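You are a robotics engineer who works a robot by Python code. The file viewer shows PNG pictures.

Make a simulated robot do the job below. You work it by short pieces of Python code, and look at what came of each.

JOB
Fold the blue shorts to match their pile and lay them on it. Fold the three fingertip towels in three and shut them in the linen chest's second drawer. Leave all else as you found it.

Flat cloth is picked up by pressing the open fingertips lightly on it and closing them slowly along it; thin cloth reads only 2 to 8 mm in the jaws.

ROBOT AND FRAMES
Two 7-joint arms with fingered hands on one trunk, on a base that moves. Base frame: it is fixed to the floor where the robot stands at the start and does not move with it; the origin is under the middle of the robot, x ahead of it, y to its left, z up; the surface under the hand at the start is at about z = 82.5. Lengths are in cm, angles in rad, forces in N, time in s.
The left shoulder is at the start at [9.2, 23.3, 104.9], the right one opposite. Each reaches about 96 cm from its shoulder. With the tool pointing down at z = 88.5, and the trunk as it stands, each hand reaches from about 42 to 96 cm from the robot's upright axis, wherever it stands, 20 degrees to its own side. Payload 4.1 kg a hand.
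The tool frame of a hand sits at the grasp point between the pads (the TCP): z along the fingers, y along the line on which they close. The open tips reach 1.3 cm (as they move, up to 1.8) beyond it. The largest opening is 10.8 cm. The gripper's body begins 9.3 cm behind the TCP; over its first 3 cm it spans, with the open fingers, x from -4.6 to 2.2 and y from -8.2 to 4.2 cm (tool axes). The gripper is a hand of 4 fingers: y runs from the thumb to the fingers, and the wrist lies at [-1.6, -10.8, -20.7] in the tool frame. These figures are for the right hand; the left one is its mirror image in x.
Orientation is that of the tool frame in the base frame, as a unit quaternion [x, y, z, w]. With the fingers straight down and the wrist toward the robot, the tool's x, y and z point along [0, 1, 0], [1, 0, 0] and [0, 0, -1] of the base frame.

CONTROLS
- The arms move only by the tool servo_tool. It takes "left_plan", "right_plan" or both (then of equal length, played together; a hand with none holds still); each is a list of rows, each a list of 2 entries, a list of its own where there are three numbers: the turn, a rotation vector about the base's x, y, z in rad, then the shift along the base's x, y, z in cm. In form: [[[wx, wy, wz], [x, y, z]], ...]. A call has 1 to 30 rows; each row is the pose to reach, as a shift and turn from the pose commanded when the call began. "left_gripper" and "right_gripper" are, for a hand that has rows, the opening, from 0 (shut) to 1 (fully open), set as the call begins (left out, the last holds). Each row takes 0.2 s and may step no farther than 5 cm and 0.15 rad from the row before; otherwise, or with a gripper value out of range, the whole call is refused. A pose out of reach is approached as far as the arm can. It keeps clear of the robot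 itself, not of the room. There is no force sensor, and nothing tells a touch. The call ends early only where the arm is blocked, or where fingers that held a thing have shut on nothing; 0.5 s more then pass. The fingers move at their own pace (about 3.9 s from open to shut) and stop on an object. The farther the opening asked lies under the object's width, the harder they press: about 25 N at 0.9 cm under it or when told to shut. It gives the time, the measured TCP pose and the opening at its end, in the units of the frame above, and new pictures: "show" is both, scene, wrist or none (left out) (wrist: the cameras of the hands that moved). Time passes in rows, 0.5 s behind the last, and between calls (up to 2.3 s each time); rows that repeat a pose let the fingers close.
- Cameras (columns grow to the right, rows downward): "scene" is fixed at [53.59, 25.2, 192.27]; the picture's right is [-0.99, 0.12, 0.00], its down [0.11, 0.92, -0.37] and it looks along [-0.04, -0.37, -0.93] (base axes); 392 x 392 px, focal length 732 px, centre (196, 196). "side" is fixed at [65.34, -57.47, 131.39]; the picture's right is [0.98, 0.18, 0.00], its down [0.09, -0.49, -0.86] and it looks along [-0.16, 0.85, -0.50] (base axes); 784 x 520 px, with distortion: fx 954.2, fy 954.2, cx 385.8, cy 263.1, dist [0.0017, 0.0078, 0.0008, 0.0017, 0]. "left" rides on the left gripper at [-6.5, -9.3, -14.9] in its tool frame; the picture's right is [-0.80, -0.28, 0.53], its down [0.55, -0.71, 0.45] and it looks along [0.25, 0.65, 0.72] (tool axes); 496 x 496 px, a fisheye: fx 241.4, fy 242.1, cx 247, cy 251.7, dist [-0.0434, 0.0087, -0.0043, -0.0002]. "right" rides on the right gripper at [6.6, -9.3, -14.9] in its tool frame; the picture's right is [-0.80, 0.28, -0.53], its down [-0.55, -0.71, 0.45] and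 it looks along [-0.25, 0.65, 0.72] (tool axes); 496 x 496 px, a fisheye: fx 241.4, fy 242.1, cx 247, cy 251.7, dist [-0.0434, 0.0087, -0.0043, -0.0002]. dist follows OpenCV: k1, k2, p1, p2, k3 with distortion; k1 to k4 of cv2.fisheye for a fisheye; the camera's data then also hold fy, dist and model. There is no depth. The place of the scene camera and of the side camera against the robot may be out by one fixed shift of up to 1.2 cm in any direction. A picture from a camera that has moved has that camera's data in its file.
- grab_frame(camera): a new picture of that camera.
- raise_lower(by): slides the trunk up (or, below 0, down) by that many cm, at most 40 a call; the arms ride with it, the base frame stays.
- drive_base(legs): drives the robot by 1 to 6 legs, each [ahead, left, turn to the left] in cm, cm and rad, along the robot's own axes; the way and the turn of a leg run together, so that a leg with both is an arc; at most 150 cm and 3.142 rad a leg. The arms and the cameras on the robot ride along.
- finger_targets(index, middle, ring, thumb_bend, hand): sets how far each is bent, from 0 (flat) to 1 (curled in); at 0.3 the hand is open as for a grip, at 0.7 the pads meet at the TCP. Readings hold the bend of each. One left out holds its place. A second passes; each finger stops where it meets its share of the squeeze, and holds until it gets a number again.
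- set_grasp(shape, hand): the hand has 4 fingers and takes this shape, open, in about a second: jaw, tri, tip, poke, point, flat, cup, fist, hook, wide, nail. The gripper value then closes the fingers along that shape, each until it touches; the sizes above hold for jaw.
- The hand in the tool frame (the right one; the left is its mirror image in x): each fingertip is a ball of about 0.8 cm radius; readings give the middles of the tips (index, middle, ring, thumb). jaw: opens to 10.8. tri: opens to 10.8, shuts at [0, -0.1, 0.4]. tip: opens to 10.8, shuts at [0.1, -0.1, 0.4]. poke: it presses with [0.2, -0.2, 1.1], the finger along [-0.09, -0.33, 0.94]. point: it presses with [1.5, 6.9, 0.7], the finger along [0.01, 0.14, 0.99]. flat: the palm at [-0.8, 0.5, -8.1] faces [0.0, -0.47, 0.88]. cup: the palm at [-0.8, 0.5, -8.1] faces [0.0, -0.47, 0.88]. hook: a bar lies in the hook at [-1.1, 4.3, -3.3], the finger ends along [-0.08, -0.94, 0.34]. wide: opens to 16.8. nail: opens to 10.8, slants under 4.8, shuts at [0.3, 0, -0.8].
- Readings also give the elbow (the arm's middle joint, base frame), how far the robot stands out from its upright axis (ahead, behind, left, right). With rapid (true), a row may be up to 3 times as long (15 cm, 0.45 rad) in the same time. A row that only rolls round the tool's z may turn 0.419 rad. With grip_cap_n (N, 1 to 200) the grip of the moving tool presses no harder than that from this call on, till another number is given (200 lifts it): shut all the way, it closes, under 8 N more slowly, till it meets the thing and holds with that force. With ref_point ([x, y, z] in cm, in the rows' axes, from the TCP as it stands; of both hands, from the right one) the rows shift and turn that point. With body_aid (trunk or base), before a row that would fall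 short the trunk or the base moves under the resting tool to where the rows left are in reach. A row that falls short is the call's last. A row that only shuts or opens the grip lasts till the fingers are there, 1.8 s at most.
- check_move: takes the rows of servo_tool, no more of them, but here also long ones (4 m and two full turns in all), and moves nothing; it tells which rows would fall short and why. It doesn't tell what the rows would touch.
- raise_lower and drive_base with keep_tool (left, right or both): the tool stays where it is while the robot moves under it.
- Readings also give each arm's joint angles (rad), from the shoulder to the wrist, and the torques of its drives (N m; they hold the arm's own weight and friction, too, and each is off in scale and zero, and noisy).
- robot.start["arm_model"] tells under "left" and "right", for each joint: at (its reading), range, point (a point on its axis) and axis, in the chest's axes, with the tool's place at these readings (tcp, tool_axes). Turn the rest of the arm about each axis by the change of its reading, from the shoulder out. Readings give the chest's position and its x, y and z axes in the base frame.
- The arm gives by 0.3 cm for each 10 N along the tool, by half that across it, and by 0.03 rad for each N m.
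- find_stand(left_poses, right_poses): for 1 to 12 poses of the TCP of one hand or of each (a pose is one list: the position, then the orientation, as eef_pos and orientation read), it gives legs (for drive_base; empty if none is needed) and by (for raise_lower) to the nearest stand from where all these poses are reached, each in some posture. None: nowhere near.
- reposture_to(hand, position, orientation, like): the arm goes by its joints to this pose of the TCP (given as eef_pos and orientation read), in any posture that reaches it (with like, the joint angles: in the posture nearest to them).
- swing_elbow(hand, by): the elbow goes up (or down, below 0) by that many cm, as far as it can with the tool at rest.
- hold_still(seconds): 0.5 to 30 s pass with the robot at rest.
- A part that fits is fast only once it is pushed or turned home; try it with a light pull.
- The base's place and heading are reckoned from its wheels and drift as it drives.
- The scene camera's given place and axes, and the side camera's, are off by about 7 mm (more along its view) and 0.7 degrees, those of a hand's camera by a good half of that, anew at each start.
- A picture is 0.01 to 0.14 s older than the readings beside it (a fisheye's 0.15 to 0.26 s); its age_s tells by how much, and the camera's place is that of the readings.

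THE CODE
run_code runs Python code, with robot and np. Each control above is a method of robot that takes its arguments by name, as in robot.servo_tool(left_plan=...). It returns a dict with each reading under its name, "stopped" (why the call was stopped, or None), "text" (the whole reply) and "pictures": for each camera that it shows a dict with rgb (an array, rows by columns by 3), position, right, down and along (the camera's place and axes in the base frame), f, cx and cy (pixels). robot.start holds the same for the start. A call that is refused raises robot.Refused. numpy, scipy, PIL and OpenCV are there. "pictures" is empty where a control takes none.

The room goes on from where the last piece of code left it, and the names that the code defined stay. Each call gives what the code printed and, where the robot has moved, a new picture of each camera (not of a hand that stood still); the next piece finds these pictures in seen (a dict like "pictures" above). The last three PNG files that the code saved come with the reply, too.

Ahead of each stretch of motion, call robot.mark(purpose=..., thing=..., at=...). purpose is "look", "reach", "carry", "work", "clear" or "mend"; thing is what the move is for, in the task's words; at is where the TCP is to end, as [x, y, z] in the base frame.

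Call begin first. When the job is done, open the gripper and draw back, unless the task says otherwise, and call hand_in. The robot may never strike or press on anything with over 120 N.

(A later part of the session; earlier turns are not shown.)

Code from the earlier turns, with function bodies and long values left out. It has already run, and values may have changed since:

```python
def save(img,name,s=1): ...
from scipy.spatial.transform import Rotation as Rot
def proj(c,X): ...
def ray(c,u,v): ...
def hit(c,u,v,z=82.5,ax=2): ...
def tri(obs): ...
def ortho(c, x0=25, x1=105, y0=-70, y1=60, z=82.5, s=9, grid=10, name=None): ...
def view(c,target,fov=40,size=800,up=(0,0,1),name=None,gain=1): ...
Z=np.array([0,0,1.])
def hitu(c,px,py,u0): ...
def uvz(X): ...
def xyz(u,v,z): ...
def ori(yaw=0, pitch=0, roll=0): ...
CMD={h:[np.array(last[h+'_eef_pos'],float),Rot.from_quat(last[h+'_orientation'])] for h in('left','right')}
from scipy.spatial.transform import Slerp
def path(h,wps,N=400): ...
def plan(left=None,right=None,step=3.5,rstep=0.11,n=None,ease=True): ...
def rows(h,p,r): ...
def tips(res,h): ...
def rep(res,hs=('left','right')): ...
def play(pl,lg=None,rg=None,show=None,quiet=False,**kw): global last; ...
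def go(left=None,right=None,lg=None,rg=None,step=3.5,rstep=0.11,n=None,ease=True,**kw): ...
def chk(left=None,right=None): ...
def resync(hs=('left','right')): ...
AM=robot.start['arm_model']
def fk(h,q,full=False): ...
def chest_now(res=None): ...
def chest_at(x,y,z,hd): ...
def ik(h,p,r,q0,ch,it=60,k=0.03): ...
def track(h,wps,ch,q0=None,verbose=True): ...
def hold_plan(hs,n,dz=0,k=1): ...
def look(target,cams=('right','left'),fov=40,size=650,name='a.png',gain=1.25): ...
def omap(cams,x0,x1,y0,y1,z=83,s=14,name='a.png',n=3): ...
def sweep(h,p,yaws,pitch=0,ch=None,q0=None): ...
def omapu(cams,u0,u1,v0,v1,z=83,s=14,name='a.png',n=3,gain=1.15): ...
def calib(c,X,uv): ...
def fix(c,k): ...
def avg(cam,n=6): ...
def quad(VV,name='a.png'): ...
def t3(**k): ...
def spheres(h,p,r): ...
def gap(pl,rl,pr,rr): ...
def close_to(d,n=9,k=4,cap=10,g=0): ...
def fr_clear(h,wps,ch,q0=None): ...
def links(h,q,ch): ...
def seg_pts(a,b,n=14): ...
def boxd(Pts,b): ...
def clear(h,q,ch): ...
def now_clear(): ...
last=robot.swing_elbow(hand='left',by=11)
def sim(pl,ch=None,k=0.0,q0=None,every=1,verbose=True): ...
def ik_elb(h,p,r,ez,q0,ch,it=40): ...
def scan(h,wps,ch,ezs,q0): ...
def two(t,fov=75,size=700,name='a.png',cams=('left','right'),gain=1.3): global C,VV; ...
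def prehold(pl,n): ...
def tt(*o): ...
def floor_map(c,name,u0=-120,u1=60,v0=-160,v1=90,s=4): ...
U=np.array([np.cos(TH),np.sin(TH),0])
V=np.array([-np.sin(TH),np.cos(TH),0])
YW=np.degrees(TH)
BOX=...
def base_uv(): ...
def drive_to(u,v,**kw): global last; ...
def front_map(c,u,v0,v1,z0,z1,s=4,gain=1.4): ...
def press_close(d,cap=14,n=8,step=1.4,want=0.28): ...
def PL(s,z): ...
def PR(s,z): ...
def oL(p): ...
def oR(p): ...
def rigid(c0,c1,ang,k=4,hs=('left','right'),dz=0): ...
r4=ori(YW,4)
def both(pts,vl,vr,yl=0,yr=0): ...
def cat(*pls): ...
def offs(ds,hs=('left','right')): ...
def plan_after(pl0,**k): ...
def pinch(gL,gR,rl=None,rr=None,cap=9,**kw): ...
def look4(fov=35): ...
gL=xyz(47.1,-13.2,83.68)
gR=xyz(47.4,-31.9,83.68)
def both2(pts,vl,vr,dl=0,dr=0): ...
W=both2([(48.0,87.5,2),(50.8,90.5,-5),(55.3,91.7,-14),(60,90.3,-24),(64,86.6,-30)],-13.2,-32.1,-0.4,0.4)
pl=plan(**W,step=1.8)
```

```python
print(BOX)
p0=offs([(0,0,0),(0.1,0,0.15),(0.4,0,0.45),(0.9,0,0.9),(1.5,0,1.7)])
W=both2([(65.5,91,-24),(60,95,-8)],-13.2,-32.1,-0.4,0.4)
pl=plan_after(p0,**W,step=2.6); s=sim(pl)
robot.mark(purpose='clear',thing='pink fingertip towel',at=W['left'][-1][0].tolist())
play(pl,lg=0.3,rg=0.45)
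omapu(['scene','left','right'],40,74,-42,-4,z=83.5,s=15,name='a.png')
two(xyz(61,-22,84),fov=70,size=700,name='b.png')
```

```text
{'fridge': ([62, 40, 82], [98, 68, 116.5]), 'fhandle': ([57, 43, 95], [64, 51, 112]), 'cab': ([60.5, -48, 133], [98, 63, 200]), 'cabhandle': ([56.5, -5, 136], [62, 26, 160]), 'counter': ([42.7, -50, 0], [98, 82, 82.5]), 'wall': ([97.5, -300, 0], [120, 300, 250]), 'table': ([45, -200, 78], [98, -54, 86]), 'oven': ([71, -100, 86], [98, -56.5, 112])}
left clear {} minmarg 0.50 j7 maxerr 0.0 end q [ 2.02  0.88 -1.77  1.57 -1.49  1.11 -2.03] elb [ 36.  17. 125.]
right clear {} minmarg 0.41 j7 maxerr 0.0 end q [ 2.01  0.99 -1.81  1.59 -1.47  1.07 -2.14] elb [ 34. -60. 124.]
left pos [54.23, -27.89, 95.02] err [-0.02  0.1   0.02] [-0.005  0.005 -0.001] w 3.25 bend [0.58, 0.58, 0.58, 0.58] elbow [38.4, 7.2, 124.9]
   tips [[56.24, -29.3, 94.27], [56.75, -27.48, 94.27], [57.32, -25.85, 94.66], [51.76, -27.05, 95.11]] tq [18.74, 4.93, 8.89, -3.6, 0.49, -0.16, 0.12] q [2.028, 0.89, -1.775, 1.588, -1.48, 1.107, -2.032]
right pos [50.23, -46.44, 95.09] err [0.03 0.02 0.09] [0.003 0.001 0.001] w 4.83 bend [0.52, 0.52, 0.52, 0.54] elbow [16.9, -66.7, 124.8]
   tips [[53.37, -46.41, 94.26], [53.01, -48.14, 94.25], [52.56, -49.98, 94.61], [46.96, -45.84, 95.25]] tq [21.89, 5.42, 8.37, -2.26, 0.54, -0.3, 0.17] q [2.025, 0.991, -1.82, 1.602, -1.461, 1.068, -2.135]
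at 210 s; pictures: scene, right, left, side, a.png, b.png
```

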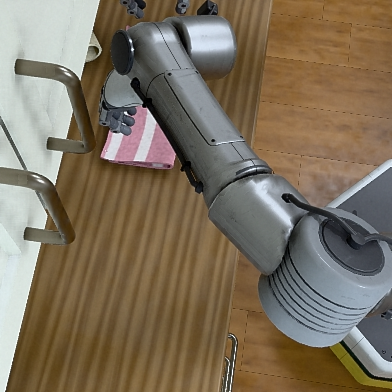

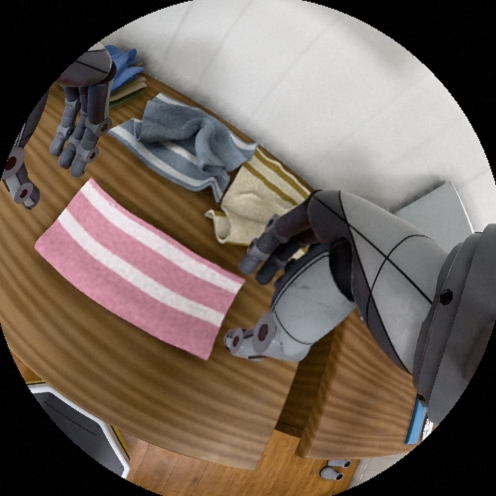

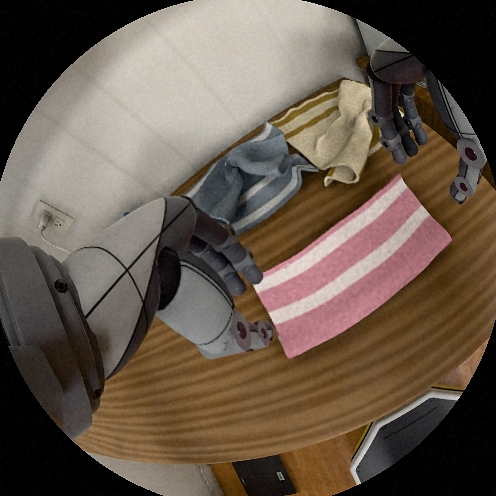

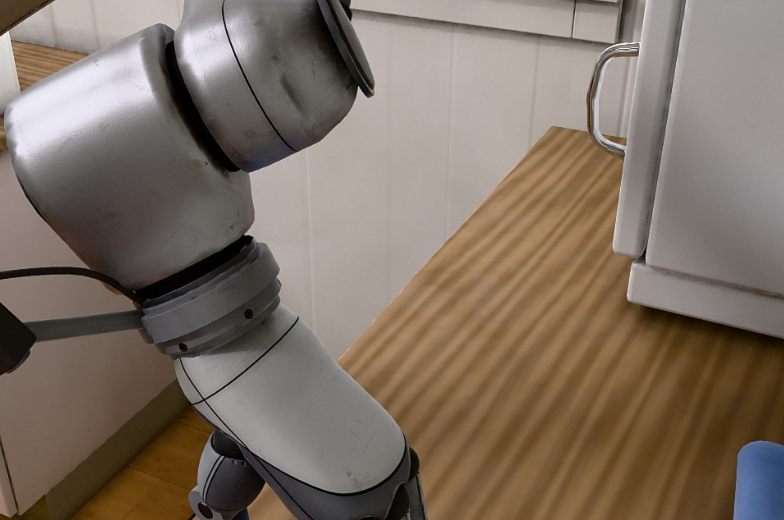

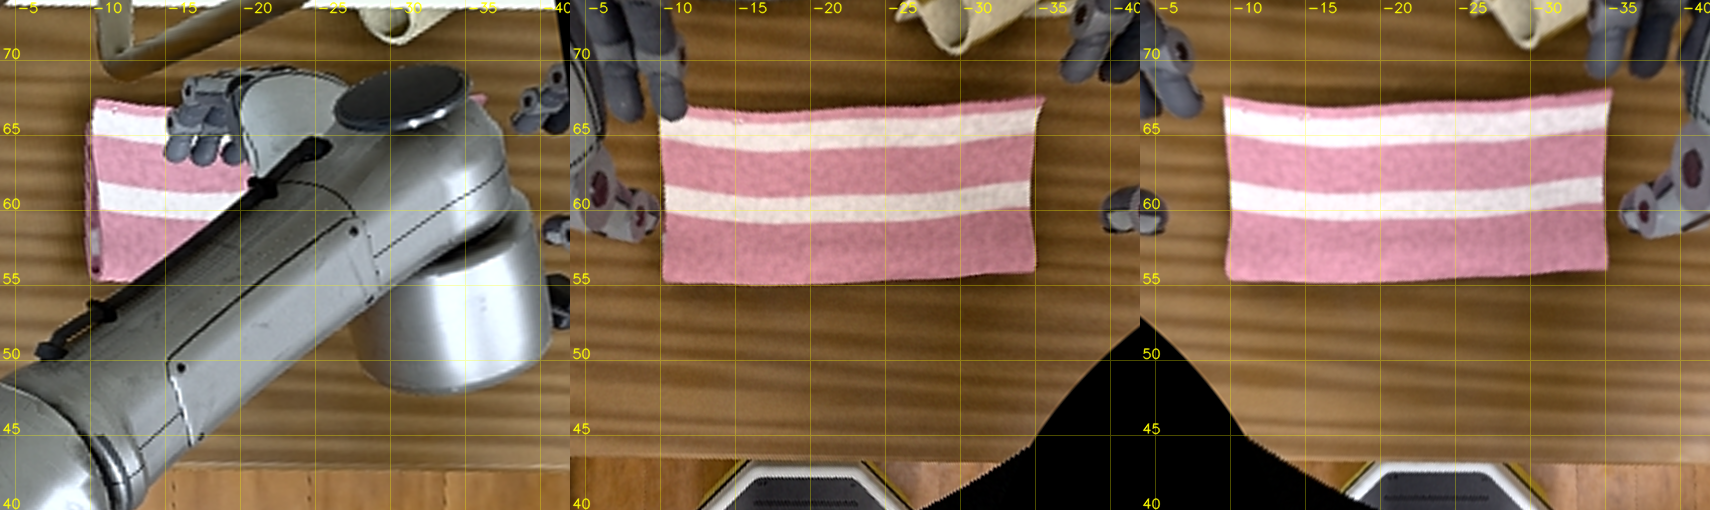

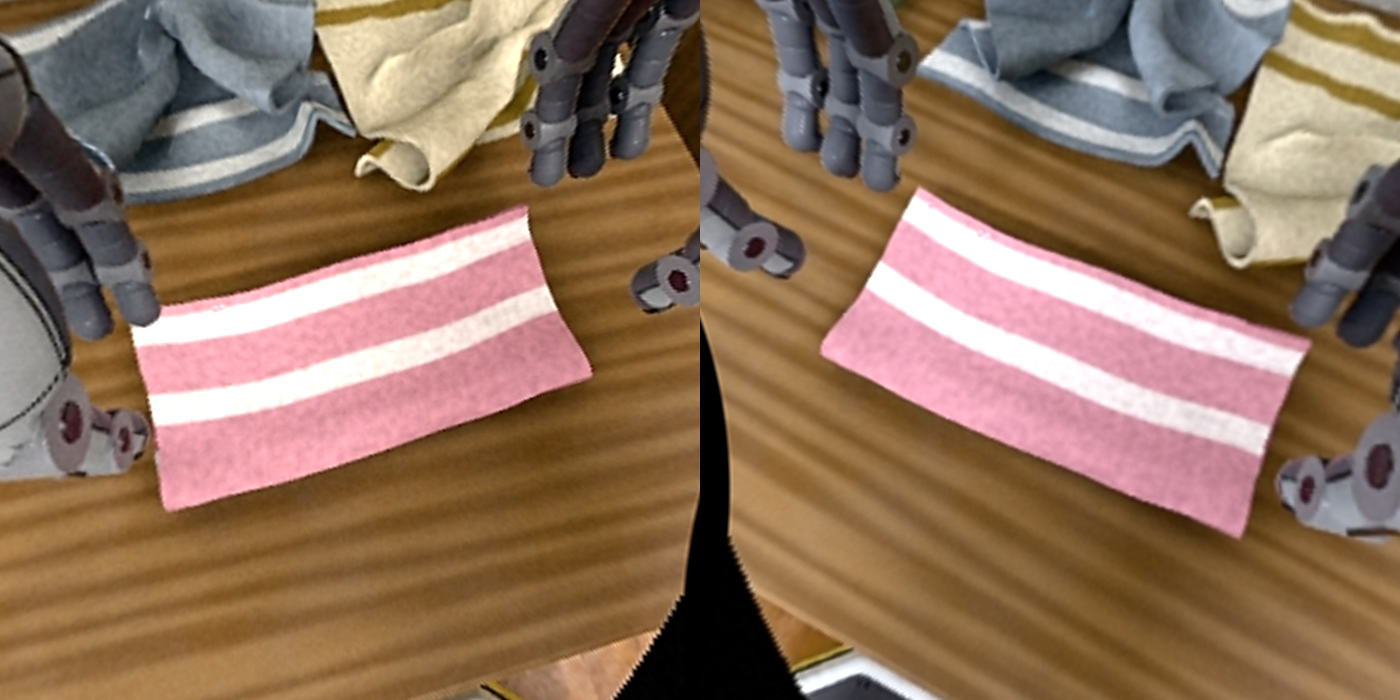

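```python
sd=avg('side',2)
for px in [(190,405),(120,470),(45,515),(272,430)]: print(px,uvz(hit(sd,*px,z=0)).round(0))
for px in [(158,70),(45,125),(45,50)]: print(px,uvz(hit(sd,*px,z=88)).round(0))
BOX['lcab']=([-60,72,0],[10,160,92])
def chest_dz(dz): c,R=chest_now(); return c+[0,0,dz],R
def simW(W,dz=0,k=0.02,start=None,q0=None,step=3.5):
    old={h:list(CMD[h]) for h in CMD}
    if start:
        for h in start: CMD[h]=[np.array(start[h][0]),start[h][1]]
    try: pl=plan(**W,step=step)
    finally:
        for h in old: CMD[h]=old[h]
    return sim(pl,chest_dz(dz),k=k,q0=q0)
Wd=[(xyz(48,8,96),ori(YW,0)),(xyz(37,24,88),ori(YW,8)),(xyz(34,24,68),ori(YW,22)),(xyz(36,17.5,51),ori(YW,38)),(xyz(42.3,17.2,45.2),ori(YW,40)),(xyz(12,17.2,45.2),ori(YW,40))]
for dz in(0,8):
    print(dz); simW(dict(left=Wd),dz)
r=chk(left=Wd)
```

```text
(190, 405) [-34.  95.   0.]
(120, 470) [-35.  72.   0.]
(45, 515) [-40.  56.   0.]
(272, 430) [-13.  95.   0.]
(158, 70) [-10.  69.  88.]
(45, 125) [-10.  45.  88.]
(45, 50) [-32.  70.  88.]
0
left clear {} minmarg 0.03 j5 maxerr 90.3 end q [ 2.08  2.54 -2.54  2.33 -2.83 -0.53 -2.97] elb [-13.  37. 103.]
8
left clear {} minmarg 0.03 j5 maxerr 45.1 end q [-0.75  0.52 -0.23  1.27 -2.82 -0.88 -2.97] elb [-22.  20.  85.]
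every row is in reach
left fingertips at the last pose, as now bent (base frame): [[17.9, 12.4, 46.4], [18.3, 14.1, 46.4], [18.6, 15.9, 46.8], [14.4, 14.3, 43.3]]
at 210 s; pictures: scene, side
```

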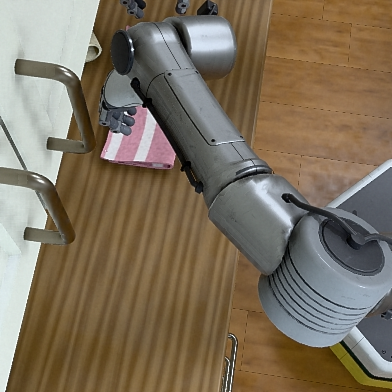

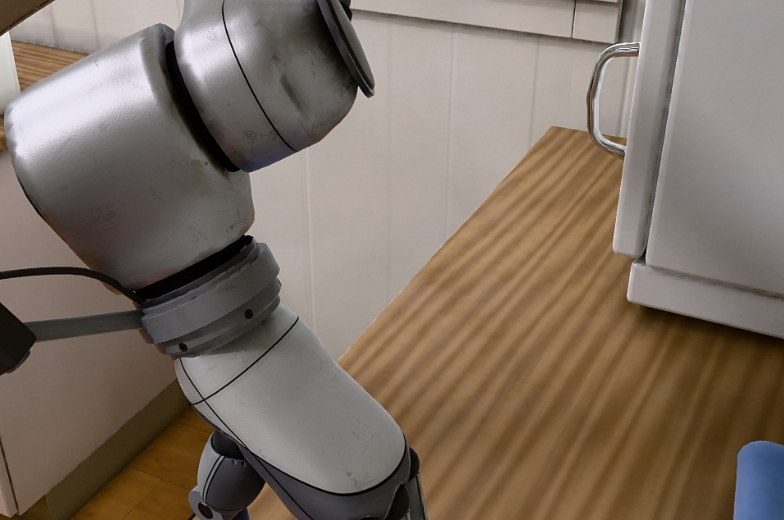

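```python
BOX['lcab']=([-100,30,0],[-33,95,85])
def jac(h,q):
    P_,R_,pts,axs=fk(h,q,True)
    return P_,R_,pts,np.vstack([np.cross(axs,P_-pts).T/30,axs.T])
def solve(h,q,pt,Rt,it=20):
    for i in range(it):
        P_,R_,pts,J=jac(h,q); e=np.r_[(pt-P_)/30,Rot.from_matrix(Rt@R_.T).as_rotvec()]
        if abs(e).max()<1e-4: break
        dq=J.T@np.linalg.solve(J@J.T+1e-4*np.eye(6),e); q=q+dq*min(1,0.3/abs(dq).max())
    return q,np.linalg.norm(e)*30
def manifold(h,p,r,q0,ch,N=60,ds=0.06):
    c,Rc=ch; pt=Rc.T@(np.array(p,float)-c); Rt=Rc.T@r.as_matrix(); rg=np.array(AM[h]['range'])
    q,err=solve(h,np.array(q0,float),pt,Rt,60); out=[]
    if err>0.3: return []
    for sg in(1,-1):
        qq=q.copy(); prev=None
        for i in range(N):
            P_,R_,pts,J=jac(h,qq); n=np.linalg.svd(J)[2][-1]
            if prev is None: n=n*sg*np.sign(n[2])
            elif n@prev<0: n=-n
            prev=n; m=np.minimum(qq-rg[:,0],rg[:,1]-qq)
            out.append((sg*i,qq.copy(),m,uvz(Rc@pts[3]+c)))
            qq,_=solve(h,qq+ds*n,pt,Rt,5)
    return sorted(out,key=lambda t:t[0])
def best_track(h,wps,ch,q0=None,start=None,step=6,verbose=True):
    old=list(CMD[h])
    if start: CMD[h]=[np.array(start[0]),start[1]]
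    try: p,r=plan(**{h:wps},step=step,rstep=0.2,ease=False)[h]
    finally: CMD[h]=old
    q=np.array(q0 if q0 is not None else last[h+'_joint angles'],float)
    for i in range(len(p)):
        M=manifold(h,p[i],r[i],q,ch,N=25)
        if not M: print('fail',uvz(p[i])); continue
        b=max(M,key=lambda t:min(t[2].min(),0.45)-0.004*abs(t[0])); q=b[1]
        ok=[t for t in M if t[2].min()>0.05]
        if verbose and (i%2==0 or i==len(p)-1): print(uvz(p[i]).round(0),'m %.2f j%d'%(b[2].min(),b[2].argmin()+1),q.round(2),'elb',b[3].round(0),clear(h,q,ch),'| range',(ok[0][3].round(0),ok[-1][3].round(0)) if ok else None)
    return q
q=best_track('left',Wd,chest_dz(0))
```

```text
[ 59. -11.  95.] m 0.78 j3 [ 2.03  0.94 -1.78  1.64 -1.5   1.1  -2.03] elb [ 35.  18. 125.] {} | range (array([ 29.,   9., 135.]), array([ 40.,  20., 106.]))
[57. -7. 96.] m 0.75 j4 [ 2.05  1.06 -1.8   1.76 -1.54  1.09 -2.01] elb [ 32.  22. 125.] {} | range (array([ 27.,  13., 136.]), array([ 38.,  24., 107.]))
[54. -3. 96.] m 0.64 j4 [ 2.06  1.19 -1.81  1.87 -1.58  1.08 -2.02] elb [ 29.  26. 125.] {} | range (array([ 25.,  17., 136.]), array([ 34.,  28., 108.]))
[52.  1. 96.] m 0.54 j4 [ 2.08  1.31 -1.83  1.97 -1.62  1.07 -2.04] elb [ 25.  30. 125.] {} | range (array([ 22.,  22., 135.]), array([ 31.,  32., 109.]))
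[50.  4. 96.] m 0.46 j4 [ 2.09  1.45 -1.84  2.05 -1.65  1.06 -2.07] elb [ 22.  33. 124.] {} | range (array([ 19.,  27., 133.]), array([ 26.,  35., 110.]))
[48.  8. 96.] m 0.39 j4 [ 2.1   1.58 -1.85  2.12 -1.67  1.06 -2.14] elb [ 17.  36. 122.] {} | range (array([ 16.,  32., 129.]), array([ 21.,  38., 111.]))
[46. 12. 96.] m 0.32 j4 [ 2.1   1.75 -1.87  2.19 -1.69  1.05 -2.23] elb [ 12.  38. 120.] {} | range (array([ 11.,  36., 125.]), array([ 14.,  40., 114.]))
[43. 16. 94.] m 0.27 j4 [ 2.08  1.93 -1.89  2.24 -1.71  1.01 -2.36] elb [  6.  40. 117.] {} | range (array([  6.,  40., 116.]), array([  6.,  40., 117.]))
[40. 20. 92.] m 0.24 j4 [ 2.04  2.11 -1.92  2.27 -1.72  0.96 -2.51] elb [  0.  40. 113.] {} | range (array([  2.,  41., 104.]), array([ -0.,  38., 120.]))
[38. 23. 90.] m 0.23 j4 [ 2.01  2.24 -1.97  2.29 -1.75  0.88 -2.63] elb [ -4.  40. 111.] {} | range (array([-2., 39., 97.]), array([ -3.,  37., 122.]))
[37. 24. 88.] m 0.20 j4 [ 1.98  2.31 -2.03  2.31 -1.81  0.79 -2.65] elb [ -7.  39. 110.] {} | range (array([-6., 39., 99.]), array([ -4.,  36., 123.]))
[36. 24. 84.] m 0.16 j4 [ 1.96  2.36 -2.13  2.35 -1.97  0.67 -2.59] elb [ -9.  39. 109.] {} | range (array([-10.,  38., 101.]), array([ -4.,  37., 121.]))
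[35. 24. 80.] m 0.14 j4 [ 2.03  2.41 -2.34  2.37 -2.2   0.57 -2.51] elb [-10.  39. 106.] {} | range (array([-11.,  38., 103.]), array([ -4.,  39., 117.]))
[34. 24. 75.] m 0.09 j3 [ 1.96  2.31 -2.48  2.42 -2.75  0.48 -1.99] elb [ -7.  39. 109.] {} | range (array([ -8.,  39., 107.]), array([ -7.,  40., 110.]))
[34. 24. 70.] m -0.23 j3 [ 2.18  2.42 -2.79  2.37 -3.    0.46 -1.95] elb [ -9.  39. 103.] {} | range None
[34. 24. 66.] m -0.33 j3 [ 2.32  2.72 -2.9   2.21 -2.75  0.31 -2.49] elb [-14.  34.  93.] {} | range None
[34. 22. 61.] m -0.44 j3 [ 2.4   2.86 -3.01  2.12 -2.88  0.21 -2.53] elb [-15.  31.  88.] {} | range None
[35. 20. 57.] m -0.52 j3 [ 2.46  3.   -3.08  2.01 -2.99  0.1  -2.58] elb [-15.  27.  84.] {} | range None
[36. 18. 53.] m -0.57 j2 [ 2.51  3.13 -3.12  1.89 -3.09 -0.03 -2.61] elb [-15.  23.  80.] {} | range None
[37. 17. 50.] m -0.62 j2 [ 2.59  3.19 -3.19  1.69 -2.9  -0.2  -2.86] elb [-13.  22.  78.] {} | range None
[41. 17. 46.] m -0.66 j2 [ 2.74  3.23 -3.22  1.49 -2.95 -0.26 -2.84] elb [-8. 21. 75.] {} | range None
[42. 17. 45.] m -0.67 j2 [ 2.79  3.24 -3.23  1.43 -2.96 -0.29 -2.83] elb [-6. 21. 74.] {} | range None
[41. 17. 45.] m -0.67 j2 [ 2.77  3.24 -3.23  1.45 -2.96 -0.3  -2.84] elb [-7. 21. 75.] {} | range None
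[39. 17. 45.] m -0.67 j2 [ 2.72  3.24 -3.22  1.47 -2.96 -0.32 -2.84] elb [-9. 21. 75.] {} | range None
[36. 17. 45.] m -0.67 j3 [ 2.65  3.23 -3.23  1.5  -2.91 -0.37 -2.88] elb [-11.  21.  76.] {} | range None
[32. 17. 45.] m -0.66 j3 [ 2.55  3.23 -3.23  1.54 -2.91 -0.43 -2.89] elb [-14.  20.  78.] {} | range None
[25. 17. 45.] m -0.66 j2 [ 2.42  3.22 -3.22  1.56 -2.92 -0.54 -2.89] elb [-18.  19.  80.] {} | range None
[17. 17. 45.] m -0.66 j2 [ 2.27  3.23 -3.22  1.53 -2.94 -0.7  -2.88] elb [-22.  18.  83.] {'lcab': 7.6} | range None
[12. 17. 45.] m -0.67 j2 [ 2.2   3.23 -3.22  1.49 -2.95 -0.81 -2.88] elb [-24.  18.  85.] {'lcab': 6.6} | range None
at 210 s; pictures: none, as the robot has not moved
```

```python
def rod(a,th):
    K=np.array([[0,-a[2],a[1]],[a[2],0,-a[0]],[-a[1],a[0],0]]); th=np.asarray(th)[...,None,None]
    return np.eye(3)+np.sin(th)*K+(1-np.cos(th))*(K@K)
ARM={}
for h in('left','right'):
    m=AM[h]; ax=np.array(m['axis']); ax/=np.linalg.norm(ax,axis=1)[:,None]
    ARM[h]=dict(at=np.array(m['at']),pt=np.array(m['point']),ax=ax,rg=np.array(m['range']),tcp=np.array(m['tcp']))
    P0,R0=fk(h,m['at'])[:2]; ARM[h]['R0']=R0; ARM[h]['w']=R0.T@(ARM[h]['pt'][5]-P0); print(ARM[h]['w'])
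def fk4(h,Q):
    A=ARM[h]; n=len(Q); R=np.tile(np.eye(3),(n,1,1)); t=np.zeros((n,3)); P=[];X=[]
    for j in range(4):
        P.append(R@A['pt'][j]+t); X.append(R@A['ax'][j])
        Rj=rod(A['ax'][j],Q[:,j]-A['at'][j]); tj=A['pt'][j]-Rj@A['pt'][j]
        t=t+np.einsum('nij,nj->ni',R,tj); R=R@Rj
    return R@A['pt'][5]+t,R,np.stack(P,1),np.stack(X,1)
def wrist_ang(h,M):
    A=ARM[h]; a,b,c=A['ax'][4:7]; n=len(M)
    # M = R5(t5) R6(t6) R7(t7)
    d=M@c; ca=d@a
    # angle of R6(t6)c with a
    c0=(c@b)*(b@a); c1=c@a-c0; s1=np.cross(b,c)@a; amp=np.hypot(c1,s1); ph=np.arctan2(s1,c1); out=[]
    for sg in(1,-1):
        t6=ph+sg*np.arccos(np.clip((ca-c0)/amp,-1,1)); R6=rod(b,t6); e=R6@c
        ep=e-(e@a)[:,None]*a; dp=d-(d@a)[:,None]*a
        t5=np.arctan2(np.cross(ep,dp)@a,(ep*dp).sum(1)); R7=np.swapaxes(rod(a,t5)@R6,1,2)@M
        x=np.cross(c,b); x/=np.linalg.norm(x); y=R7@x; t7=np.arctan2(np.cross(x,y)@c,y@x)
        q=np.stack([t5,t6,t7],1)+A['at'][4:]; out.append((q+np.pi)%(2*np.pi)-np.pi)
    return out
def allsol(h,p,r,ch,dq=0.04):
    A=ARM[h]; c,Rc=ch; pt=Rc.T@(np.array(p,float)-c); Rt=Rc.T@r.as_matrix(); Wt=pt+Rt@A['w']; rg=A['rg']; res=[]
    for fixj in(2,0):
        g=np.arange(rg[fixj,0],rg[fixj,1],dq); inits=[(0.3,0.5,-1.),(2.0,0.9,-1.8),(1,1.9,-1.5),(0.5,0.3,0.8)]
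        Q=np.vstack([np.tile([a,b,cc,1.6],(len(g),1)) for a,b,cc in inits]); Q[:,fixj]=np.tile(g,len(inits)); fr=[j for j in range(4) if j!=fixj]
        for it in range(22):
            Wp,R,P,X=fk4(h,Q); J=np.swapaxes(np.cross(X,Wp[:,None]-P),1,2)[:,:,fr]
            d=np.linalg.solve(np.swapaxes(J,1,2)@J+0.5*np.eye(3),np.einsum('nij,ni->nj',J,Wt-Wp)[...,None])[...,0]
            Q[:,fr]+=d*np.minimum(1,0.5/np.maximum(1e-9,abs(d).max(1)))[:,None]
        Wp,R,P,X=fk4(h,Q); Q=(Q+np.pi)%(2*np.pi)-np.pi
        ok=(np.linalg.norm(Wp-Wt,axis=1)<0.05)&(Q>rg[:4,0]).all(1)&(Q<rg[:4,1]).all(1)
        if not ok.any(): continue
        Q,R,P=Q[ok],R[ok],P[ok]; _,ix=np.unique((Q/0.02).round(),axis=0,return_index=True); Q,R,P=Q[ix],R[ix],P[ix]
        for w in wrist_ang(h,np.swapaxes(R,1,2)@(Rt@A['R0'].T)):
            q=np.hstack([Q,w]); m=np.minimum(q-rg[:,0],rg[:,1]-q).min(1); k=m>0
            res.append(np.hstack([q,m[:,None],(P[:,3]@Rc.T+c)@np.array([U,V,Z]).T])[k])
    return np.vstack(res) if res else np.zeros((0,11))
import time; t0=time.time()
S=allsol('left',*CMD['left'],chest_now()); print(len(S),time.time()-t0, S[np.argmin(abs(S[:,:7]-last['left_joint angles']).max(1))].round(2))
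def show(h,p,r,ch,n=7):
    S=allsol(h,p,r,ch); print(h,uvz(p).round(0),len(S))
    for sg in(1,-1):
        T=S[(S[:,5]*sg>0)&(S[:,7]>0.04)]; T=T[np.argsort(T[:,2])]
        for t in T[np.linspace(0,len(T)-1,min(n,len(T))).astype(int)]: print('    ',t[:7].round(2),'m %.2f'%t[7],t[8:].round(0))
for p,r in [(xyz(42.3,17.2,45.2),ori(YW,40)),(xyz(12,17.2,45.2),ori(YW,40)),(xyz(35,-13,40),ori(YW,8)),(xyz(35,-13,65),ori(YW,0)),(xyz(37,-13,80),ori(YW,-5))]: show('left',p,r,chest_now(),5)
```

```text
[  1.615034 -10.825778 -20.690949]
[ -1.623428 -10.825214 -20.694526]
179 0.05791616439819336 [  2.04   0.88  -1.77   1.57  -1.47   1.13  -2.04   0.8   35.56  16.24
 125.07]
left [42. 17. 45.] 309
     [ 0.89  0.77 -2.53  1.42  2.45  1.55 -0.16] m 0.04 [30. 26. 85.]
     [ 0.37  1.04 -1.63  1.43  1.92  1.14 -0.45] m 0.86 [15. 35. 83.]
     [-0.18  0.84 -0.73  1.42  1.37  0.67 -0.48] m 0.97 [-1. 31. 76.]
     [-0.31 -0.06  0.43  1.41 -1.19  0.57  1.09] m 0.34 [-6.  3. 65.]
     [ 0.87 -0.2   2.51  1.42 -2.53  1.61  0.74] m 0.05 [29. -5. 75.]
     [ 0.87  0.79 -2.49  1.42 -0.72 -1.54  2.96] m 0.04 [30. 27. 85.]
     [ 0.4   1.03 -1.69  1.43 -1.2  -1.17  2.71] m 0.30 [16. 35. 83.]
     [-0.11  0.9  -0.86  1.42 -1.66 -0.75  2.64] m 0.36 [ 1. 33. 77.]
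     [-0.28 -0.12  0.51  1.41  1.85 -0.63 -2.02] m 0.28 [-5.  1. 65.]
     [ 0.87 -0.2   2.51  1.42  0.61 -1.61 -2.4 ] m 0.05 [29. -5. 75.]
left [12. 17. 45.] 257
     [ 0.27  0.88 -2.37  1.48  2.01  1.96 -0.36] m 0.05 [10. 32. 77.]
     [-0.19  1.06 -1.62  1.49  1.54  1.56 -0.43] m 0.45 [-3. 36. 82.]
     [-0.66  0.94 -0.89  1.48  1.1   1.19 -0.33] m 0.49 [-16.  32.  84.]
     [-0.96  0.31 -0.01  1.46 -0.07  0.86  0.34] m 0.19 [-28.  11.  80.]
     [-0.66 -0.35  0.91  1.48 -1.22  1.29  0.96] m 0.05 [-16.  -8.  72.]
     [ 0.27  0.88 -2.37  1.48 -1.13 -1.96  2.79] m 0.05 [10. 32. 77.]
     [-0.11  1.05 -1.74  1.49 -1.53 -1.62  2.71] m 0.30 [-1. 36. 81.]
     [-0.51  1.01 -1.14  1.48 -1.87 -1.32  2.75] m 0.25 [-12.  34.  84.]
     [-0.95  0.14  0.18  1.46  2.75 -0.89 -2.59] m 0.11 [-28.   6.  79.]
     [-0.66 -0.35  0.91  1.48  1.92 -1.29 -2.19] m 0.05 [-16.  -8.  72.]
left [ 35. -13.  40.] 172
     [ 0.54  0.52 -1.69  1.59  2.81  1.21 -1.18] m 0.05 [24. 19. 73.]
     [ 0.28  0.51 -1.37  1.59  2.66  1.1  -1.45] m 0.20 [15. 19. 69.]
     [-0.01  0.39 -1.01  1.59  2.52  0.93 -1.77] m 0.34 [ 4. 16. 66.]
     [-0.27  0.14 -0.66  1.57  2.43  0.71 -2.14] m 0.43 [-5.  7. 65.]
     [-0.5  -0.31 -0.25  1.56  2.57  0.39 -2.89] m 0.09 [-10.  -9.  69.]
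     [ 1.19  0.08 -2.53  1.57  0.22 -1.27  2.79] m 0.04 [38. -1. 86.]
     [ 0.77  0.45 -1.96  1.59 -0.18 -1.27  2.2 ] m 0.60 [30. 15. 77.]
     [ 0.31  0.51 -1.41  1.59 -0.46 -1.12  1.73] m 0.89 [16. 19. 70.]
     [-0.14  0.29 -0.85  1.58 -0.67 -0.83  1.21] m 0.69 [-0. 13. 65.]
     [-0.51 -0.35 -0.21  1.56 -0.52 -0.36  0.14] m 0.05 [-10. -11.  70.]
left [ 35. -13.  65.] 178
     [ 2.09 -0.05 -2.53  2.23 -2.61  0.97  0.07] m 0.04 [ 37. -16. 116.]
     [ 1.73  0.36 -2.25  2.24 -2.59  1.27 -0.49] m 0.27 [ 43.   2. 109.]
     [ 1.42  0.56 -1.97  2.25 -2.66  1.47 -0.85] m 0.20 [ 42.  12. 100.]
     [ 1.13  0.65 -1.69  2.26 -2.76  1.6  -1.16] m 0.10 [38. 18. 91.]
     [-0.23 -0.23 -0.51  2.22  2.66  1.47 -2.96] m 0.05 [-2. -6. 66.]
     [ 1.93  0.16 -2.41  2.23  0.56 -1.11  2.93] m 0.07 [ 41.  -7. 114.]
     [ 1.38  0.58 -1.93  2.25  0.46 -1.49  2.25] m 0.26 [42. 13. 99.]
     [ 0.85  0.65 -1.42  2.26  0.26 -1.69  1.7 ] m 0.26 [33. 21. 83.]
     [ 0.31  0.42 -0.93  2.24 -0.07 -1.75  1.06] m 0.26 [17. 17. 69.]
     [-0.27 -0.3  -0.49  2.22 -0.51 -1.43  0.12] m 0.10 [-3. -9. 67.]
left [ 37. -13.  80.] 163
     [ 2.59  0.22 -2.53  2.33 -2.43  0.44 -0.18] m 0.04 [ 26. -11. 135.]
     [ 2.21  0.62 -2.15  2.34 -2.1   0.92 -0.81] m 0.17 [ 36.   6. 129.]
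     [ 1.81  0.79 -1.75  2.35 -2.1   1.31 -1.07] m 0.16 [ 40.  15. 117.]
     [ 1.44  0.79 -1.37  2.35 -2.17  1.63 -1.28] m 0.16 [ 40.  19. 105.]
     [ 1.05  0.63 -0.97  2.34 -2.36  1.97 -1.57] m 0.04 [38. 18. 91.]
     [ 2.57  0.25 -2.51  2.33  0.76 -0.46  2.9 ] m 0.06 [ 27. -10. 135.]
     [ 2.18  0.64 -2.13  2.34  1.04 -0.95  2.31] m 0.17 [ 36.   7. 128.]
     [ 1.81  0.79 -1.75  2.35  1.04 -1.31  2.07] m 0.16 [ 40.  15. 117.]
     [ 1.44  0.79 -1.37  2.35  0.97 -1.63  1.86] m 0.16 [ 40.  19. 105.]
     [ 1.05  0.63 -0.97  2.34  0.79 -1.97  1.57] m 0.04 [38. 18. 91.]
at 210 s; pictures: none, as the robot has not moved
```

```python
def fkv(h,Q):
    A=ARM[h]; n=len(Q); R=np.tile(np.eye(3),(n,1,1)); t=np.zeros((n,3)); P=[];X=[]
    for j in range(7):
        P.append(R@A['pt'][j]+t); X.append(R@A['ax'][j])
        Rj=rod(A['ax'][j],Q[:,j]-A['at'][j]); tj=A['pt'][j]-Rj@A['pt'][j]
        t=t+np.einsum('nij,nj->ni',R,tj); R=R@Rj
    return R@A['tcp']+t,R@A['R0'],np.stack(P,1),np.stack(X,1)
def newt(h,Q,pt,Rt,it=25,lam=1e-3):
    Q=Q.copy()
    for i in range(it):
        P_,R_,P,X=fkv(h,Q); e=np.hstack([(pt-P_)/30,Rot.from_matrix(Rt@np.swapaxes(R_,1,2)).as_rotvec()])
        J=np.concatenate([np.swapaxes(np.cross(X,P_[:,None]-P),1,2)/30,np.swapaxes(X,1,2)],1)
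        d=(np.swapaxes(J,1,2)@np.linalg.solve(J@np.swapaxes(J,1,2)+lam*np.eye(6),e[...,None]))[...,0]
        Q+=d*np.minimum(1,0.6/np.maximum(1e-9,abs(d).max(1)))[:,None]
    return Q,np.linalg.norm(e,axis=1),P,X
rng=np.random.default_rng(0)
def allsol(h,p,r,ch,n=900,seed=None):
    A=ARM[h]; c,Rc=ch; pt=Rc.T@(np.array(p,float)-c); Rt=Rc.T@r.as_matrix(); rg=A['rg']
    Q=rng.uniform(rg[:,0],rg[:,1],(n,7)); Q[:,2]=-abs(Q[:,2]); Q[:,1]*=0.6
    if seed is not None: Q=np.vstack([Q,seed])
    Q,e,P,X=newt(h,Q,pt,Rt); Q=(Q+np.pi)%(2*np.pi)-np.pi
    m=np.minimum(Q-rg[:,0],rg[:,1]-Q).min(1); k=(e<2e-3)&(m>0)
    Q,m,P,X=Q[k],m[k],P[k],X[k]; M=np.array([U,V,Z]).T
    fe=P[:,4]+X[:,4]*((P[:,5]-P[:,4])*X[:,4]).sum(1)[:,None]
    return np.hstack([Q,m[:,None],(P[:,3]@Rc.T+c)@M,(fe@Rc.T+c)@M])
def show(h,p,r,ch,n=5):
    S=allsol(h,p,r,ch); print(h,uvz(p).round(0),len(S))
    for sg in(1,-1):
        T=S[(S[:,5]*sg>0)&(S[:,7]>0.04)]; T=T[np.argsort(T[:,2])]
        if len(T)==0: continue
        for x in np.linspace(T[0,2],T[-1,2],n):
            t=T[np.argmin(abs(T[:,2]-x))]; print('    ',t[:7].round(2),'m %.2f'%t[7],'elb',t[8:11].round(0),'fend',t[11:].round(0),clear(h,t[:7],ch))
for p,r in [(xyz(42.3,17.2,45.2),ori(YW,40)),(xyz(12,17.2,45.2),ori(YW,40)),(xyz(35,-13,40),ori(YW,8)),(xyz(35,-13,65),ori(YW,0)),(xyz(37,-13,80),ori(YW,-5)),(xyz(57,-13,84),ori(YW,4))]: show('left',p,r,chest_now(),5)
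```

```text
left [42. 17. 45.] 630
     [ 0.96  0.7  -2.52  1.75  2.52  1.79 -0.38] m 0.04 elb [33. 23. 86.] fend [21. 13. 56.] {'counter': 1.3}
     [ 0.17  1.05 -1.27  1.83  2.    1.06 -0.93] m 0.68 elb [ 9. 36. 82.] fend [22. 15. 59.] {}
     [-0.38  0.15 -0.    1.53 -0.41  0.21  0.55] m 0.55 elb [-9.  9. 67.] fend [20. 13. 51.] {}
     [-0.15 -0.28  0.8   1.42 -1.56  0.81  1.16] m 0.12 elb [-0. -4. 65.] fend [19. 16. 48.] {}
     [ 0.81 -0.27  2.51  1.5  -2.45  1.69  0.76] m 0.05 elb [27. -7. 74.] fend [20. 14. 50.] {'counter': 5.7}
     [ 0.81  0.86 -2.51  1.48 -0.8  -1.62  2.96] m 0.04 elb [27. 29. 85.] fend [20. 25. 53.] {'counter': 5.6}
     [ 0.1   1.01 -1.25  1.43 -1.43 -0.98  2.64] m 0.36 elb [ 7. 35. 80.] fend [20. 25. 51.] {}
     [-0.41  0.21  0.01  1.81  1.09 -0.11 -0.89] m 0.61 elb [-10.  11.  67.] fend [22. 15. 59.] {}
     [-0.14 -0.34  0.79  1.83  1.2  -0.87 -1.47] m 0.07 elb [ 1. -6. 66.] fend [22. 18. 60.] {}
     [ 0.96 -0.11  2.52  1.73  0.51 -1.85 -2.21] m 0.04 elb [33. -2. 78.] fend [22. 23. 59.] {'counter': 0.5}
left [12. 17. 45.] 465
     [ 0.19  0.98 -2.19  1.9   1.75  1.94 -0.8 ] m 0.07 elb [ 8. 34. 79.] fend [-9. 14. 59.] {}
     [-0.34  1.09 -1.43  1.91  1.47  1.43 -0.81] m 0.57 elb [-7. 36. 84.] fend [-9. 14. 59.] {}
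     [-0.84  0.8  -0.67  1.87  1.06  0.89 -0.64] m 0.31 elb [-23.  27.  85.] fend [-9. 14. 58.] {'lcab': 2.9}
     [-0.94  0.06  0.09  1.59 -0.43  0.75  0.49] m 0.21 elb [-27.   3.  78.] fend [-10.  13.  51.] {}
     [-0.66 -0.35  0.84  1.49 -1.21  1.22  0.94] m 0.05 elb [-16.  -9.  72.] fend [-11.  15.  49.] {}
     [ 0.19  0.94 -2.3   1.49 -1.23 -1.95  2.77] m 0.05 elb [ 8. 33. 78.] fend [-10.  25.  52.] {}
     [-0.26  1.06 -1.51  1.49 -1.65 -1.51  2.71] m 0.29 elb [-5. 36. 82.] fend [-10.  25.  51.] {}
     [-0.7   0.91 -0.73  1.51 -2.11 -1.07  2.85] m 0.15 elb [-18.  31.  84.] fend [-10.  25.  52.] {'lcab': 5.1}
     [-0.98  0.25  0.21  1.76  2.72 -0.64 -2.39] m 0.15 elb [-29.  10.  81.] fend [-9. 24. 58.] {}
     [-0.74 -0.33  0.83  1.89  1.85 -1.13 -1.81] m 0.07 elb [-19.  -8.  73.] fend [-8. 20. 60.] {}
left [ 35. -13.  40.] 456
     [ 1.27 -0.04 -2.48  1.71 -2.79  1.41 -0.32] m 0.07 elb [38. -6. 88.] fend [ 23. -18.  60.] {'counter': -1.5}
     [ 1.25  0.   -2.45  1.71 -2.82  1.42 -0.37] m 0.04 elb [39. -5. 87.] fend [ 23. -17.  61.] {'counter': -1.8}
     [ 0.36  0.54 -1.31  1.87  2.82  1.32 -1.62] m 0.04 elb [18. 20. 71.] fend [ 26. -11.  64.] {}
     [-0.01  0.41 -0.87  1.88  2.72  1.11 -2.06] m 0.14 elb [ 5. 17. 67.] fend [25. -8. 63.] {}
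     [-0.4  -0.02 -0.33  1.85  2.81  0.72 -2.84] m 0.06 elb [-9.  2. 66.] fend [23. -5. 60.] {}
     [ 1.05  0.27 -2.51  1.79 -0.   -1.49  2.75] m 0.06 elb [37.  7. 83.] fend [20. -5. 57.] {'counter': -1.8}
     [ 0.63  0.51 -1.97  1.74 -0.33 -1.42  2.18] m 0.59 elb [26. 18. 75.] fend [18. -8. 55.] {'counter': 6.5}
     [ 0.2   0.49 -1.44  1.69 -0.57 -1.23  1.72] m 0.78 elb [12. 19. 68.] fend [ 17. -10.  54.] {}
     [-0.21  0.23 -0.9   1.64 -0.76 -0.91  1.2 ] m 0.63 elb [-3. 10. 65.] fend [ 17. -14.  55.] {}
     [-0.52 -0.35 -0.36  1.64 -0.7  -0.51  0.33] m 0.05 elb [-10. -11.  70.] fend [ 20. -18.  57.] {}
left [ 35. -13.  65.] 488
     [ 2.27 -0.32 -2.45  2.32 -2.54  0.96  0.37] m 0.08 elb [ 29. -25. 116.] fend [ 22. -17.  84.] {}
     [ 1.78  0.33 -2.11  2.32 -2.46  1.38 -0.5 ] m 0.19 elb [ 43.  -0. 111.] fend [ 27. -17.  88.] {}
     [ 1.42  0.57 -1.77  2.35 -2.54  1.62 -0.93] m 0.16 elb [ 42.  12. 101.] fend [ 28. -15.  89.] {'counter': 7.4}
     [ 1.07  0.66 -1.43  2.38 -2.66  1.79 -1.3 ] m 0.14 elb [38. 19. 90.] fend [ 29. -13.  89.] {'counter': 1.5}
     [ 0.72  0.63 -1.09  2.41 -2.82  1.9  -1.69] m 0.04 elb [30. 21. 81.] fend [ 29. -11.  90.] {'counter': 3.4}
     [ 0.61  0.61 -1.46  2.47  0.   -1.92  1.65] m 0.04 elb [26. 21. 77.] fend [ 19. -11.  82.] {'counter': 6.0}
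     [ 0.4   0.5  -1.27  2.44 -0.13 -1.94  1.37] m 0.07 elb [20. 19. 71.] fend [ 19. -13.  82.] {}
     [ 0.19  0.33 -1.07  2.4  -0.29 -1.91  1.04] m 0.10 elb [12. 14. 67.] fend [ 20. -15.  82.] {}
     [-0.04  0.07 -0.87  2.35 -0.47 -1.8   0.64] m 0.16 elb [ 4.  4. 64.] fend [ 21. -17.  83.] {}
     [-0.32 -0.35 -0.67  2.3  -0.66 -1.55  0.14] m 0.05 elb [ -4. -11.  68.] fend [ 23. -18.  85.] {}
left [ 37. -13.  80.] 183
     [ 2.78 -0.1  -2.45  2.47 -2.81  0.48  0.54] m 0.04 elb [ 18. -23. 132.] fend [ 25. -17. 100.] {}
     [ 2.23  0.61 -2.08  2.37 -2.03  0.97 -0.81] m 0.15 elb [ 35.   5. 129.] fend [ 32. -16. 104.] {}
     [ 1.87  0.78 -1.71  2.37 -2.02  1.33 -1.05] m 0.14 elb [ 39.  14. 119.] fend [ 33. -15. 105.] {}
     [ 1.51  0.8  -1.33  2.38 -2.07  1.65 -1.25] m 0.13 elb [ 40.  19. 108.] fend [ 33. -13. 105.] {}
     [ 1.17  0.71 -0.95  2.39 -2.19  1.96 -1.49] m 0.05 elb [39. 19. 96.] fend [ 34. -12. 105.] {'counter': 3.0}
left [ 57. -13.  84.] 530
     [ 2.4   0.45 -2.5   1.86 -1.9   0.45 -1.08] m 0.06 elb [ 32.  -1. 133.] fend [ 49. -14. 108.] {}
     [ 1.92  0.84 -1.82  1.89 -2.02  1.05 -1.48] m 0.62 elb [ 38.  16. 121.] fend [ 50. -12. 108.] {}
     [ 1.42  0.85 -1.16  1.91 -2.22  1.47 -1.78] m 0.53 elb [ 39.  21. 106.] fend [ 50. -10. 108.] {}
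     [ 0.94  0.52 -0.48  1.96 -2.62  1.89 -2.28] m 0.11 elb [37. 16. 87.] fend [ 48.  -7. 107.] {'counter': -0.7}
     [ 0.68 -0.35  0.21  2.14  2.71  1.94  2.9 ] m 0.05 elb [ 26. -11.  75.] fend [ 44.  -5. 103.] {'counter': 3.6}
     [ 2.29  0.64 -2.52  2.19  0.67 -0.68  2.47] m 0.05 elb [ 34.   7. 131.] fend [ 42.  -6. 101.] {}
     [ 1.83  0.89 -1.92  2.23  0.82 -1.15  2.  ] m 0.29 elb [ 38.  19. 118.] fend [ 40.  -9. 100.] {}
     [ 1.32  0.85 -1.31  2.21  0.75 -1.56  1.66] m 0.30 elb [ 39.  22. 102.] fend [ 40. -11. 100.] {}
     [ 0.87  0.44 -0.72  2.14  0.39 -1.97  1.11] m 0.04 elb [35. 13. 83.] fend [ 40. -14. 100.] {'counter': -0.9}
     [ 0.69 -0.35 -0.12  1.96 -0.46 -1.93  0.13] m 0.05 elb [ 26. -12.  76.] fend [ 44. -18. 103.] {'counter': 3.8}
at 210 s; pictures: none, as the robot has not moved
```

```python
MU=np.array([U,V,Z]).T
def boxdv(p,b):
    d=np.maximum(np.maximum(np.array(b[0])-p,p-np.array(b[1])),0); return np.linalg.norm(d,axis=-1)
def armpts(P,X,ch):
    c,Rc=ch; P=(P@Rc.T+c)@MU; X=(X@Rc.T)@MU; a=X[:,4]
    fe=P[:,4]+a*((P[:,5]-P[:,4])*a).sum(1)[:,None]; fs=P[:,4]+a*((P[:,3]-P[:,4])*a).sum(1)[:,None]
    L=lambda A,B,n:[A+(B-A)*t for t in np.linspace(0,1,n)]
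    pts=L(P[:,1],P[:,3],6)+L(P[:,3]-5*X[:,3],P[:,3]+5*X[:,3],3)+L(fs,fe,7)+L(P[:,5]-2*X[:,5],fe,3)
    return np.stack(pts,1),np.array([6.5]*9+[5]*7+[5.5]*3),P
def clearv(P,X,ch,boxes=None):
    pts,rad,Pu=armpts(P,X,ch)
    return np.min([(boxdv(pts,b)-rad).min(1) for b in (boxes or BOX).values()],0),Pu
def dp(h,poses,chs,Q0,boxes=None,ds=0.12,verbose=True,nb=0.07):
    A=ARM[h]; rg=A['rg']; Q=np.array(Q0); sc=np.full(len(Q),9.); hist=[]; 
    for (p,r),ch in zip(poses,chs):
        c,Rc=ch; pt=Rc.T@(np.array(p,float)-c); Rt=Rc.T@r.as_matrix()
        P_,R_,P,X=fkv(h,Q); J=np.concatenate([np.swapaxes(np.cross(X,P_[:,None]-P),1,2)/30,np.swapaxes(X,1,2)],1); n=np.linalg.svd(J)[2][:,-1]
        par=np.tile(np.arange(len(Q)),3); Qn=np.vstack([Q,Q+ds*n,Q-ds*n]); s0=np.tile(sc,3)
        Qn,e,P,X=newt(h,Qn,pt,Rt,8,1e-4); m=np.minimum(Qn-rg[:,0],rg[:,1]-Qn).min(1); cl,Pu=clearv(P,X,ch,boxes)
        loc=np.minimum(m/0.3,cl/6); s=np.minimum(s0,loc)-1e-3*abs(Qn-Q[par]).sum(1); ok=(e<5e-3)&(abs(Qn-Q[par]).max(1)<0.6)&(s>-1.2)
        if not ok.any(): return -9,None
        ix=np.nonzero(ok)[0]; ix=ix[np.argsort(-s[ix])]; _,u=np.unique(np.c_[(Qn[ix,2]/nb).round(),(Qn[ix,0]/0.3).round(),(Qn[ix,4]/0.6).round()],axis=0,return_index=True); ix=ix[u]
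        hist.append((Qn[ix],par[ix],m[ix],cl[ix],Pu[ix,3])); Q=Qn[ix]; sc=s[ix]
    i=np.argmax(sc); best=sc[i]; out=[]
    for k in range(len(hist)-1,-1,-1):
        H=hist[k]; out.append((H[0][i],H[2][i],H[3][i],H[4][i])); i=H[1][i]
    out=out[::-1]
    if verbose:
        for k in list(range(0,len(out),3))+[len(out)-1]: print('   ',uvz(poses[k][0]).round(0),out[k][0].round(2),'m %.2f c %.1f'%out[k][1:3],'elb',out[k][3].round(0))
    return best,out
def dense(wps,step=3.5,rstep=0.12):
    out=[wps[0]]
    for (p0,r0),(p1,r1) in zip(wps[:-1],wps[1:]):
        n=int(np.ceil(max(np.linalg.norm(p1-p0)/step,(r1*r0.inv()).magnitude()/rstep,1))); sl=Slerp([0,1],Rot.concatenate([r0,r1]))
        out+=[(p0+(p1-p0)*t,sl(t)) for t in np.arange(1,n+1)/n]
    return out
t0=time.time()
for dz in(-15,0,12):
  for yaw in(-90,-70):
    for pit in(0,):
        rr_=ori(YW+yaw,pit); ps=dense([(xyz(u,-12,z),rr_) for u,z in[(61,84),(58,92),(38,92),(32,84),(32,39)]]); ch=chest_dz(dz)
        S=allsol('left',*ps[0],ch); res=[]
        for sg in(1,-1):
            T=S[S[:,5]*sg>0]
            res.append(dp('left',ps,[ch]*len(ps),T[:150,:7],verbose=False)[0] if len(T) else None)
        print(dz,yaw,pit,res)
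print(time.time()-t0)
```

```text
-15 -90 0 [np.float64(-0.38114973932592683), np.float64(-0.42944842342265)]
-15 -70 0 [np.float64(-0.4503408558378177), np.float64(-0.45869877698695083)]
0 -90 0 [np.float64(0.23618350087417037), np.float64(-0.3139129472162183)]
0 -70 0 [np.float64(-0.1998526813695699), np.float64(-0.0016131934224063553)]
12 -90 0 [np.float64(0.4257049173751001), np.float64(0.058968293351121616)]
12 -70 0 [np.float64(0.24307740275251066), np.float64(0.2035049666075521)]
4.116196155548096
at 210 s; pictures: none, as the robot has not moved
```

```python
def trial(h,yaw,pit,dz,v,pts,verbose=False,roll=0,boxes=None):
    rr_=ori(YW+yaw,pit,roll); ps=dense([(xyz(u,v,z),rr_) for u,z in pts]); ch=chest_dz(dz)
    S=allsol(h,*ps[0],ch,500); T=S[S[:,5]>0]
    return dp(h,ps,[ch]*len(ps),T[:120,:7],verbose=verbose,boxes=boxes)[0] if len(T) else -9
pts=[(61,84),(58,91),(40,91),(34,84),(33,39)]
for dz in(0,8,14,18):
    print(dz,[(yaw,pit,round(float(trial('left',yaw,pit,dz,-12,pts)),2)) for yaw in(-100,-90,-80) for pit in(-10,4,15)])
print(trial('left',-90,4,12,-12,pts,True))
print(trial('right',90,4,12,-33,pts,True))
```

```text
0 [(-100, -10, -0.24), (-100, 4, -0.02), (-100, 15, -0.12), (-90, -10, -0.2), (-90, 4, 0.29), (-90, 15, 0.28), (-80, -10, -0.18), (-80, 4, 0.31), (-80, 15, 0.44)]
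8 [(-100, -10, 0.02), (-100, 4, -0.04), (-100, 15, -0.17), (-90, -10, 0.02), (-90, 4, 0.32), (-90, 15, 0.27), (-80, -10, 0.04), (-80, 4, 0.34), (-80, 15, 0.62)]
14 [(-100, -10, 0.1), (-100, 4, -0.08), (-100, 15, -0.24), (-90, -10, 0.11), (-90, 4, 0.27), (-90, 15, 0.21), (-80, -10, 0.21), (-80, 4, 0.63), (-80, 15, 0.66)]
18 [(-100, -10, 0.12), (-100, 4, -0.12), (-100, 15, -0.61), (-90, -10, 0.18), (-90, 4, 0.23), (-90, 15, 0.13), (-80, -10, 0.33), (-80, 4, 0.58), (-80, 15, 0.6)]
    [ 61. -12.  84.] [ 1.41  0.83 -1.79  1.3  -0.54  0.74  1.71] m 0.78 c 11.7 elb [ 39.  21. 116.]
    [ 58. -12.  91.] [ 1.65  0.93 -2.    1.52 -0.34  0.65  1.67] m 0.57 c 12.8 elb [ 38.  22. 124.]
    [ 49. -12.  91.] [ 1.71  1.05 -2.07  1.86 -0.45  0.45  1.78] m 0.50 c 14.5 elb [ 35.  25. 127.]
    [ 40. -12.  91.] [ 1.86  1.09 -2.29  2.19 -0.32  0.18  1.64] m 0.27 c 15.7 elb [ 33.  26. 131.]
    [ 34. -12.  84.] [ 1.68  1.05 -2.33  2.33 -0.26 -0.1   1.43] m 0.18 c 13.4 elb [ 35.  26. 125.]
    [ 34. -12.  74.] [ 1.36  0.96 -2.22  2.17 -0.27 -0.16  1.27] m 0.34 c 6.0 elb [ 36.  27. 114.]
    [ 34. -12.  63.] [ 1.09  0.86 -2.12  1.91 -0.42 -0.11  1.29] m 0.45 c 1.7 elb [ 34.  26. 105.]
    [ 33. -12.  53.] [ 0.81  0.75 -1.94  1.57 -0.62  0.05  1.34] m 0.63 c 1.8 elb [30. 25. 95.]
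    [ 33. -12.  42.] [ 0.53  0.58 -1.68  1.16 -0.7   0.26  1.17] m 0.89 c 1.7 elb [23. 21. 86.]
    [ 33. -12.  39.] [ 0.44  0.49 -1.55  0.98 -0.75  0.36  1.1 ] m 0.89 c 1.7 elb [20. 18. 83.]
0.2738559525949632
    [ 61. -33.  84.] [ 1.62  0.87 -2.22  1.41  0.01  0.66  1.28] m 0.35 c 6.7 elb [ 39. -61. 122.]
    [ 58. -33.  91.] [ 1.74  0.98 -2.2   1.57 -0.11  0.66  1.43] m 0.37 c 8.4 elb [ 36. -63. 127.]
    [ 49. -33.  91.] [ 1.76  1.13 -2.19  1.89 -0.29  0.48  1.55] m 0.37 c 15.5 elb [ 33. -68. 128.]
    [ 40. -33.  91.] [ 1.88  1.22 -2.38  2.2  -0.25  0.26  1.47] m 0.19 c 15.9 elb [ 30. -69. 131.]
    [ 34. -33.  84.] [ 1.67  1.2  -2.39  2.33 -0.27  0.01  1.31] m 0.18 c 12.6 elb [ 31. -70. 126.]
    [ 34. -33.  74.] [ 1.32  1.1  -2.23  2.16 -0.32 -0.05  1.22] m 0.34 c 6.3 elb [ 32. -71. 115.]
    [ 34. -33.  63.] [ 1.02  0.99 -2.08  1.96 -0.21 -0.05  0.97] m 0.49 c 3.2 elb [ 31. -70. 105.]
    [ 33. -33.  53.] [ 0.78  0.85 -1.94  1.65 -0.22  0.05  0.87] m 0.62 c 3.6 elb [ 28. -68.  97.]
    [ 33. -33.  42.] [ 0.58  0.67 -1.83  1.26 -0.2   0.21  0.73] m 0.74 c 4.0 elb [ 24. -63.  89.]
    [ 33. -33.  39.] [ 0.53  0.59 -1.8   1.09 -0.17  0.28  0.67] m 0.77 c 4.1 elb [ 22. -61.  86.]
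0.5253151572625291
at 210 s; pictures: none, as the robot has not moved
```

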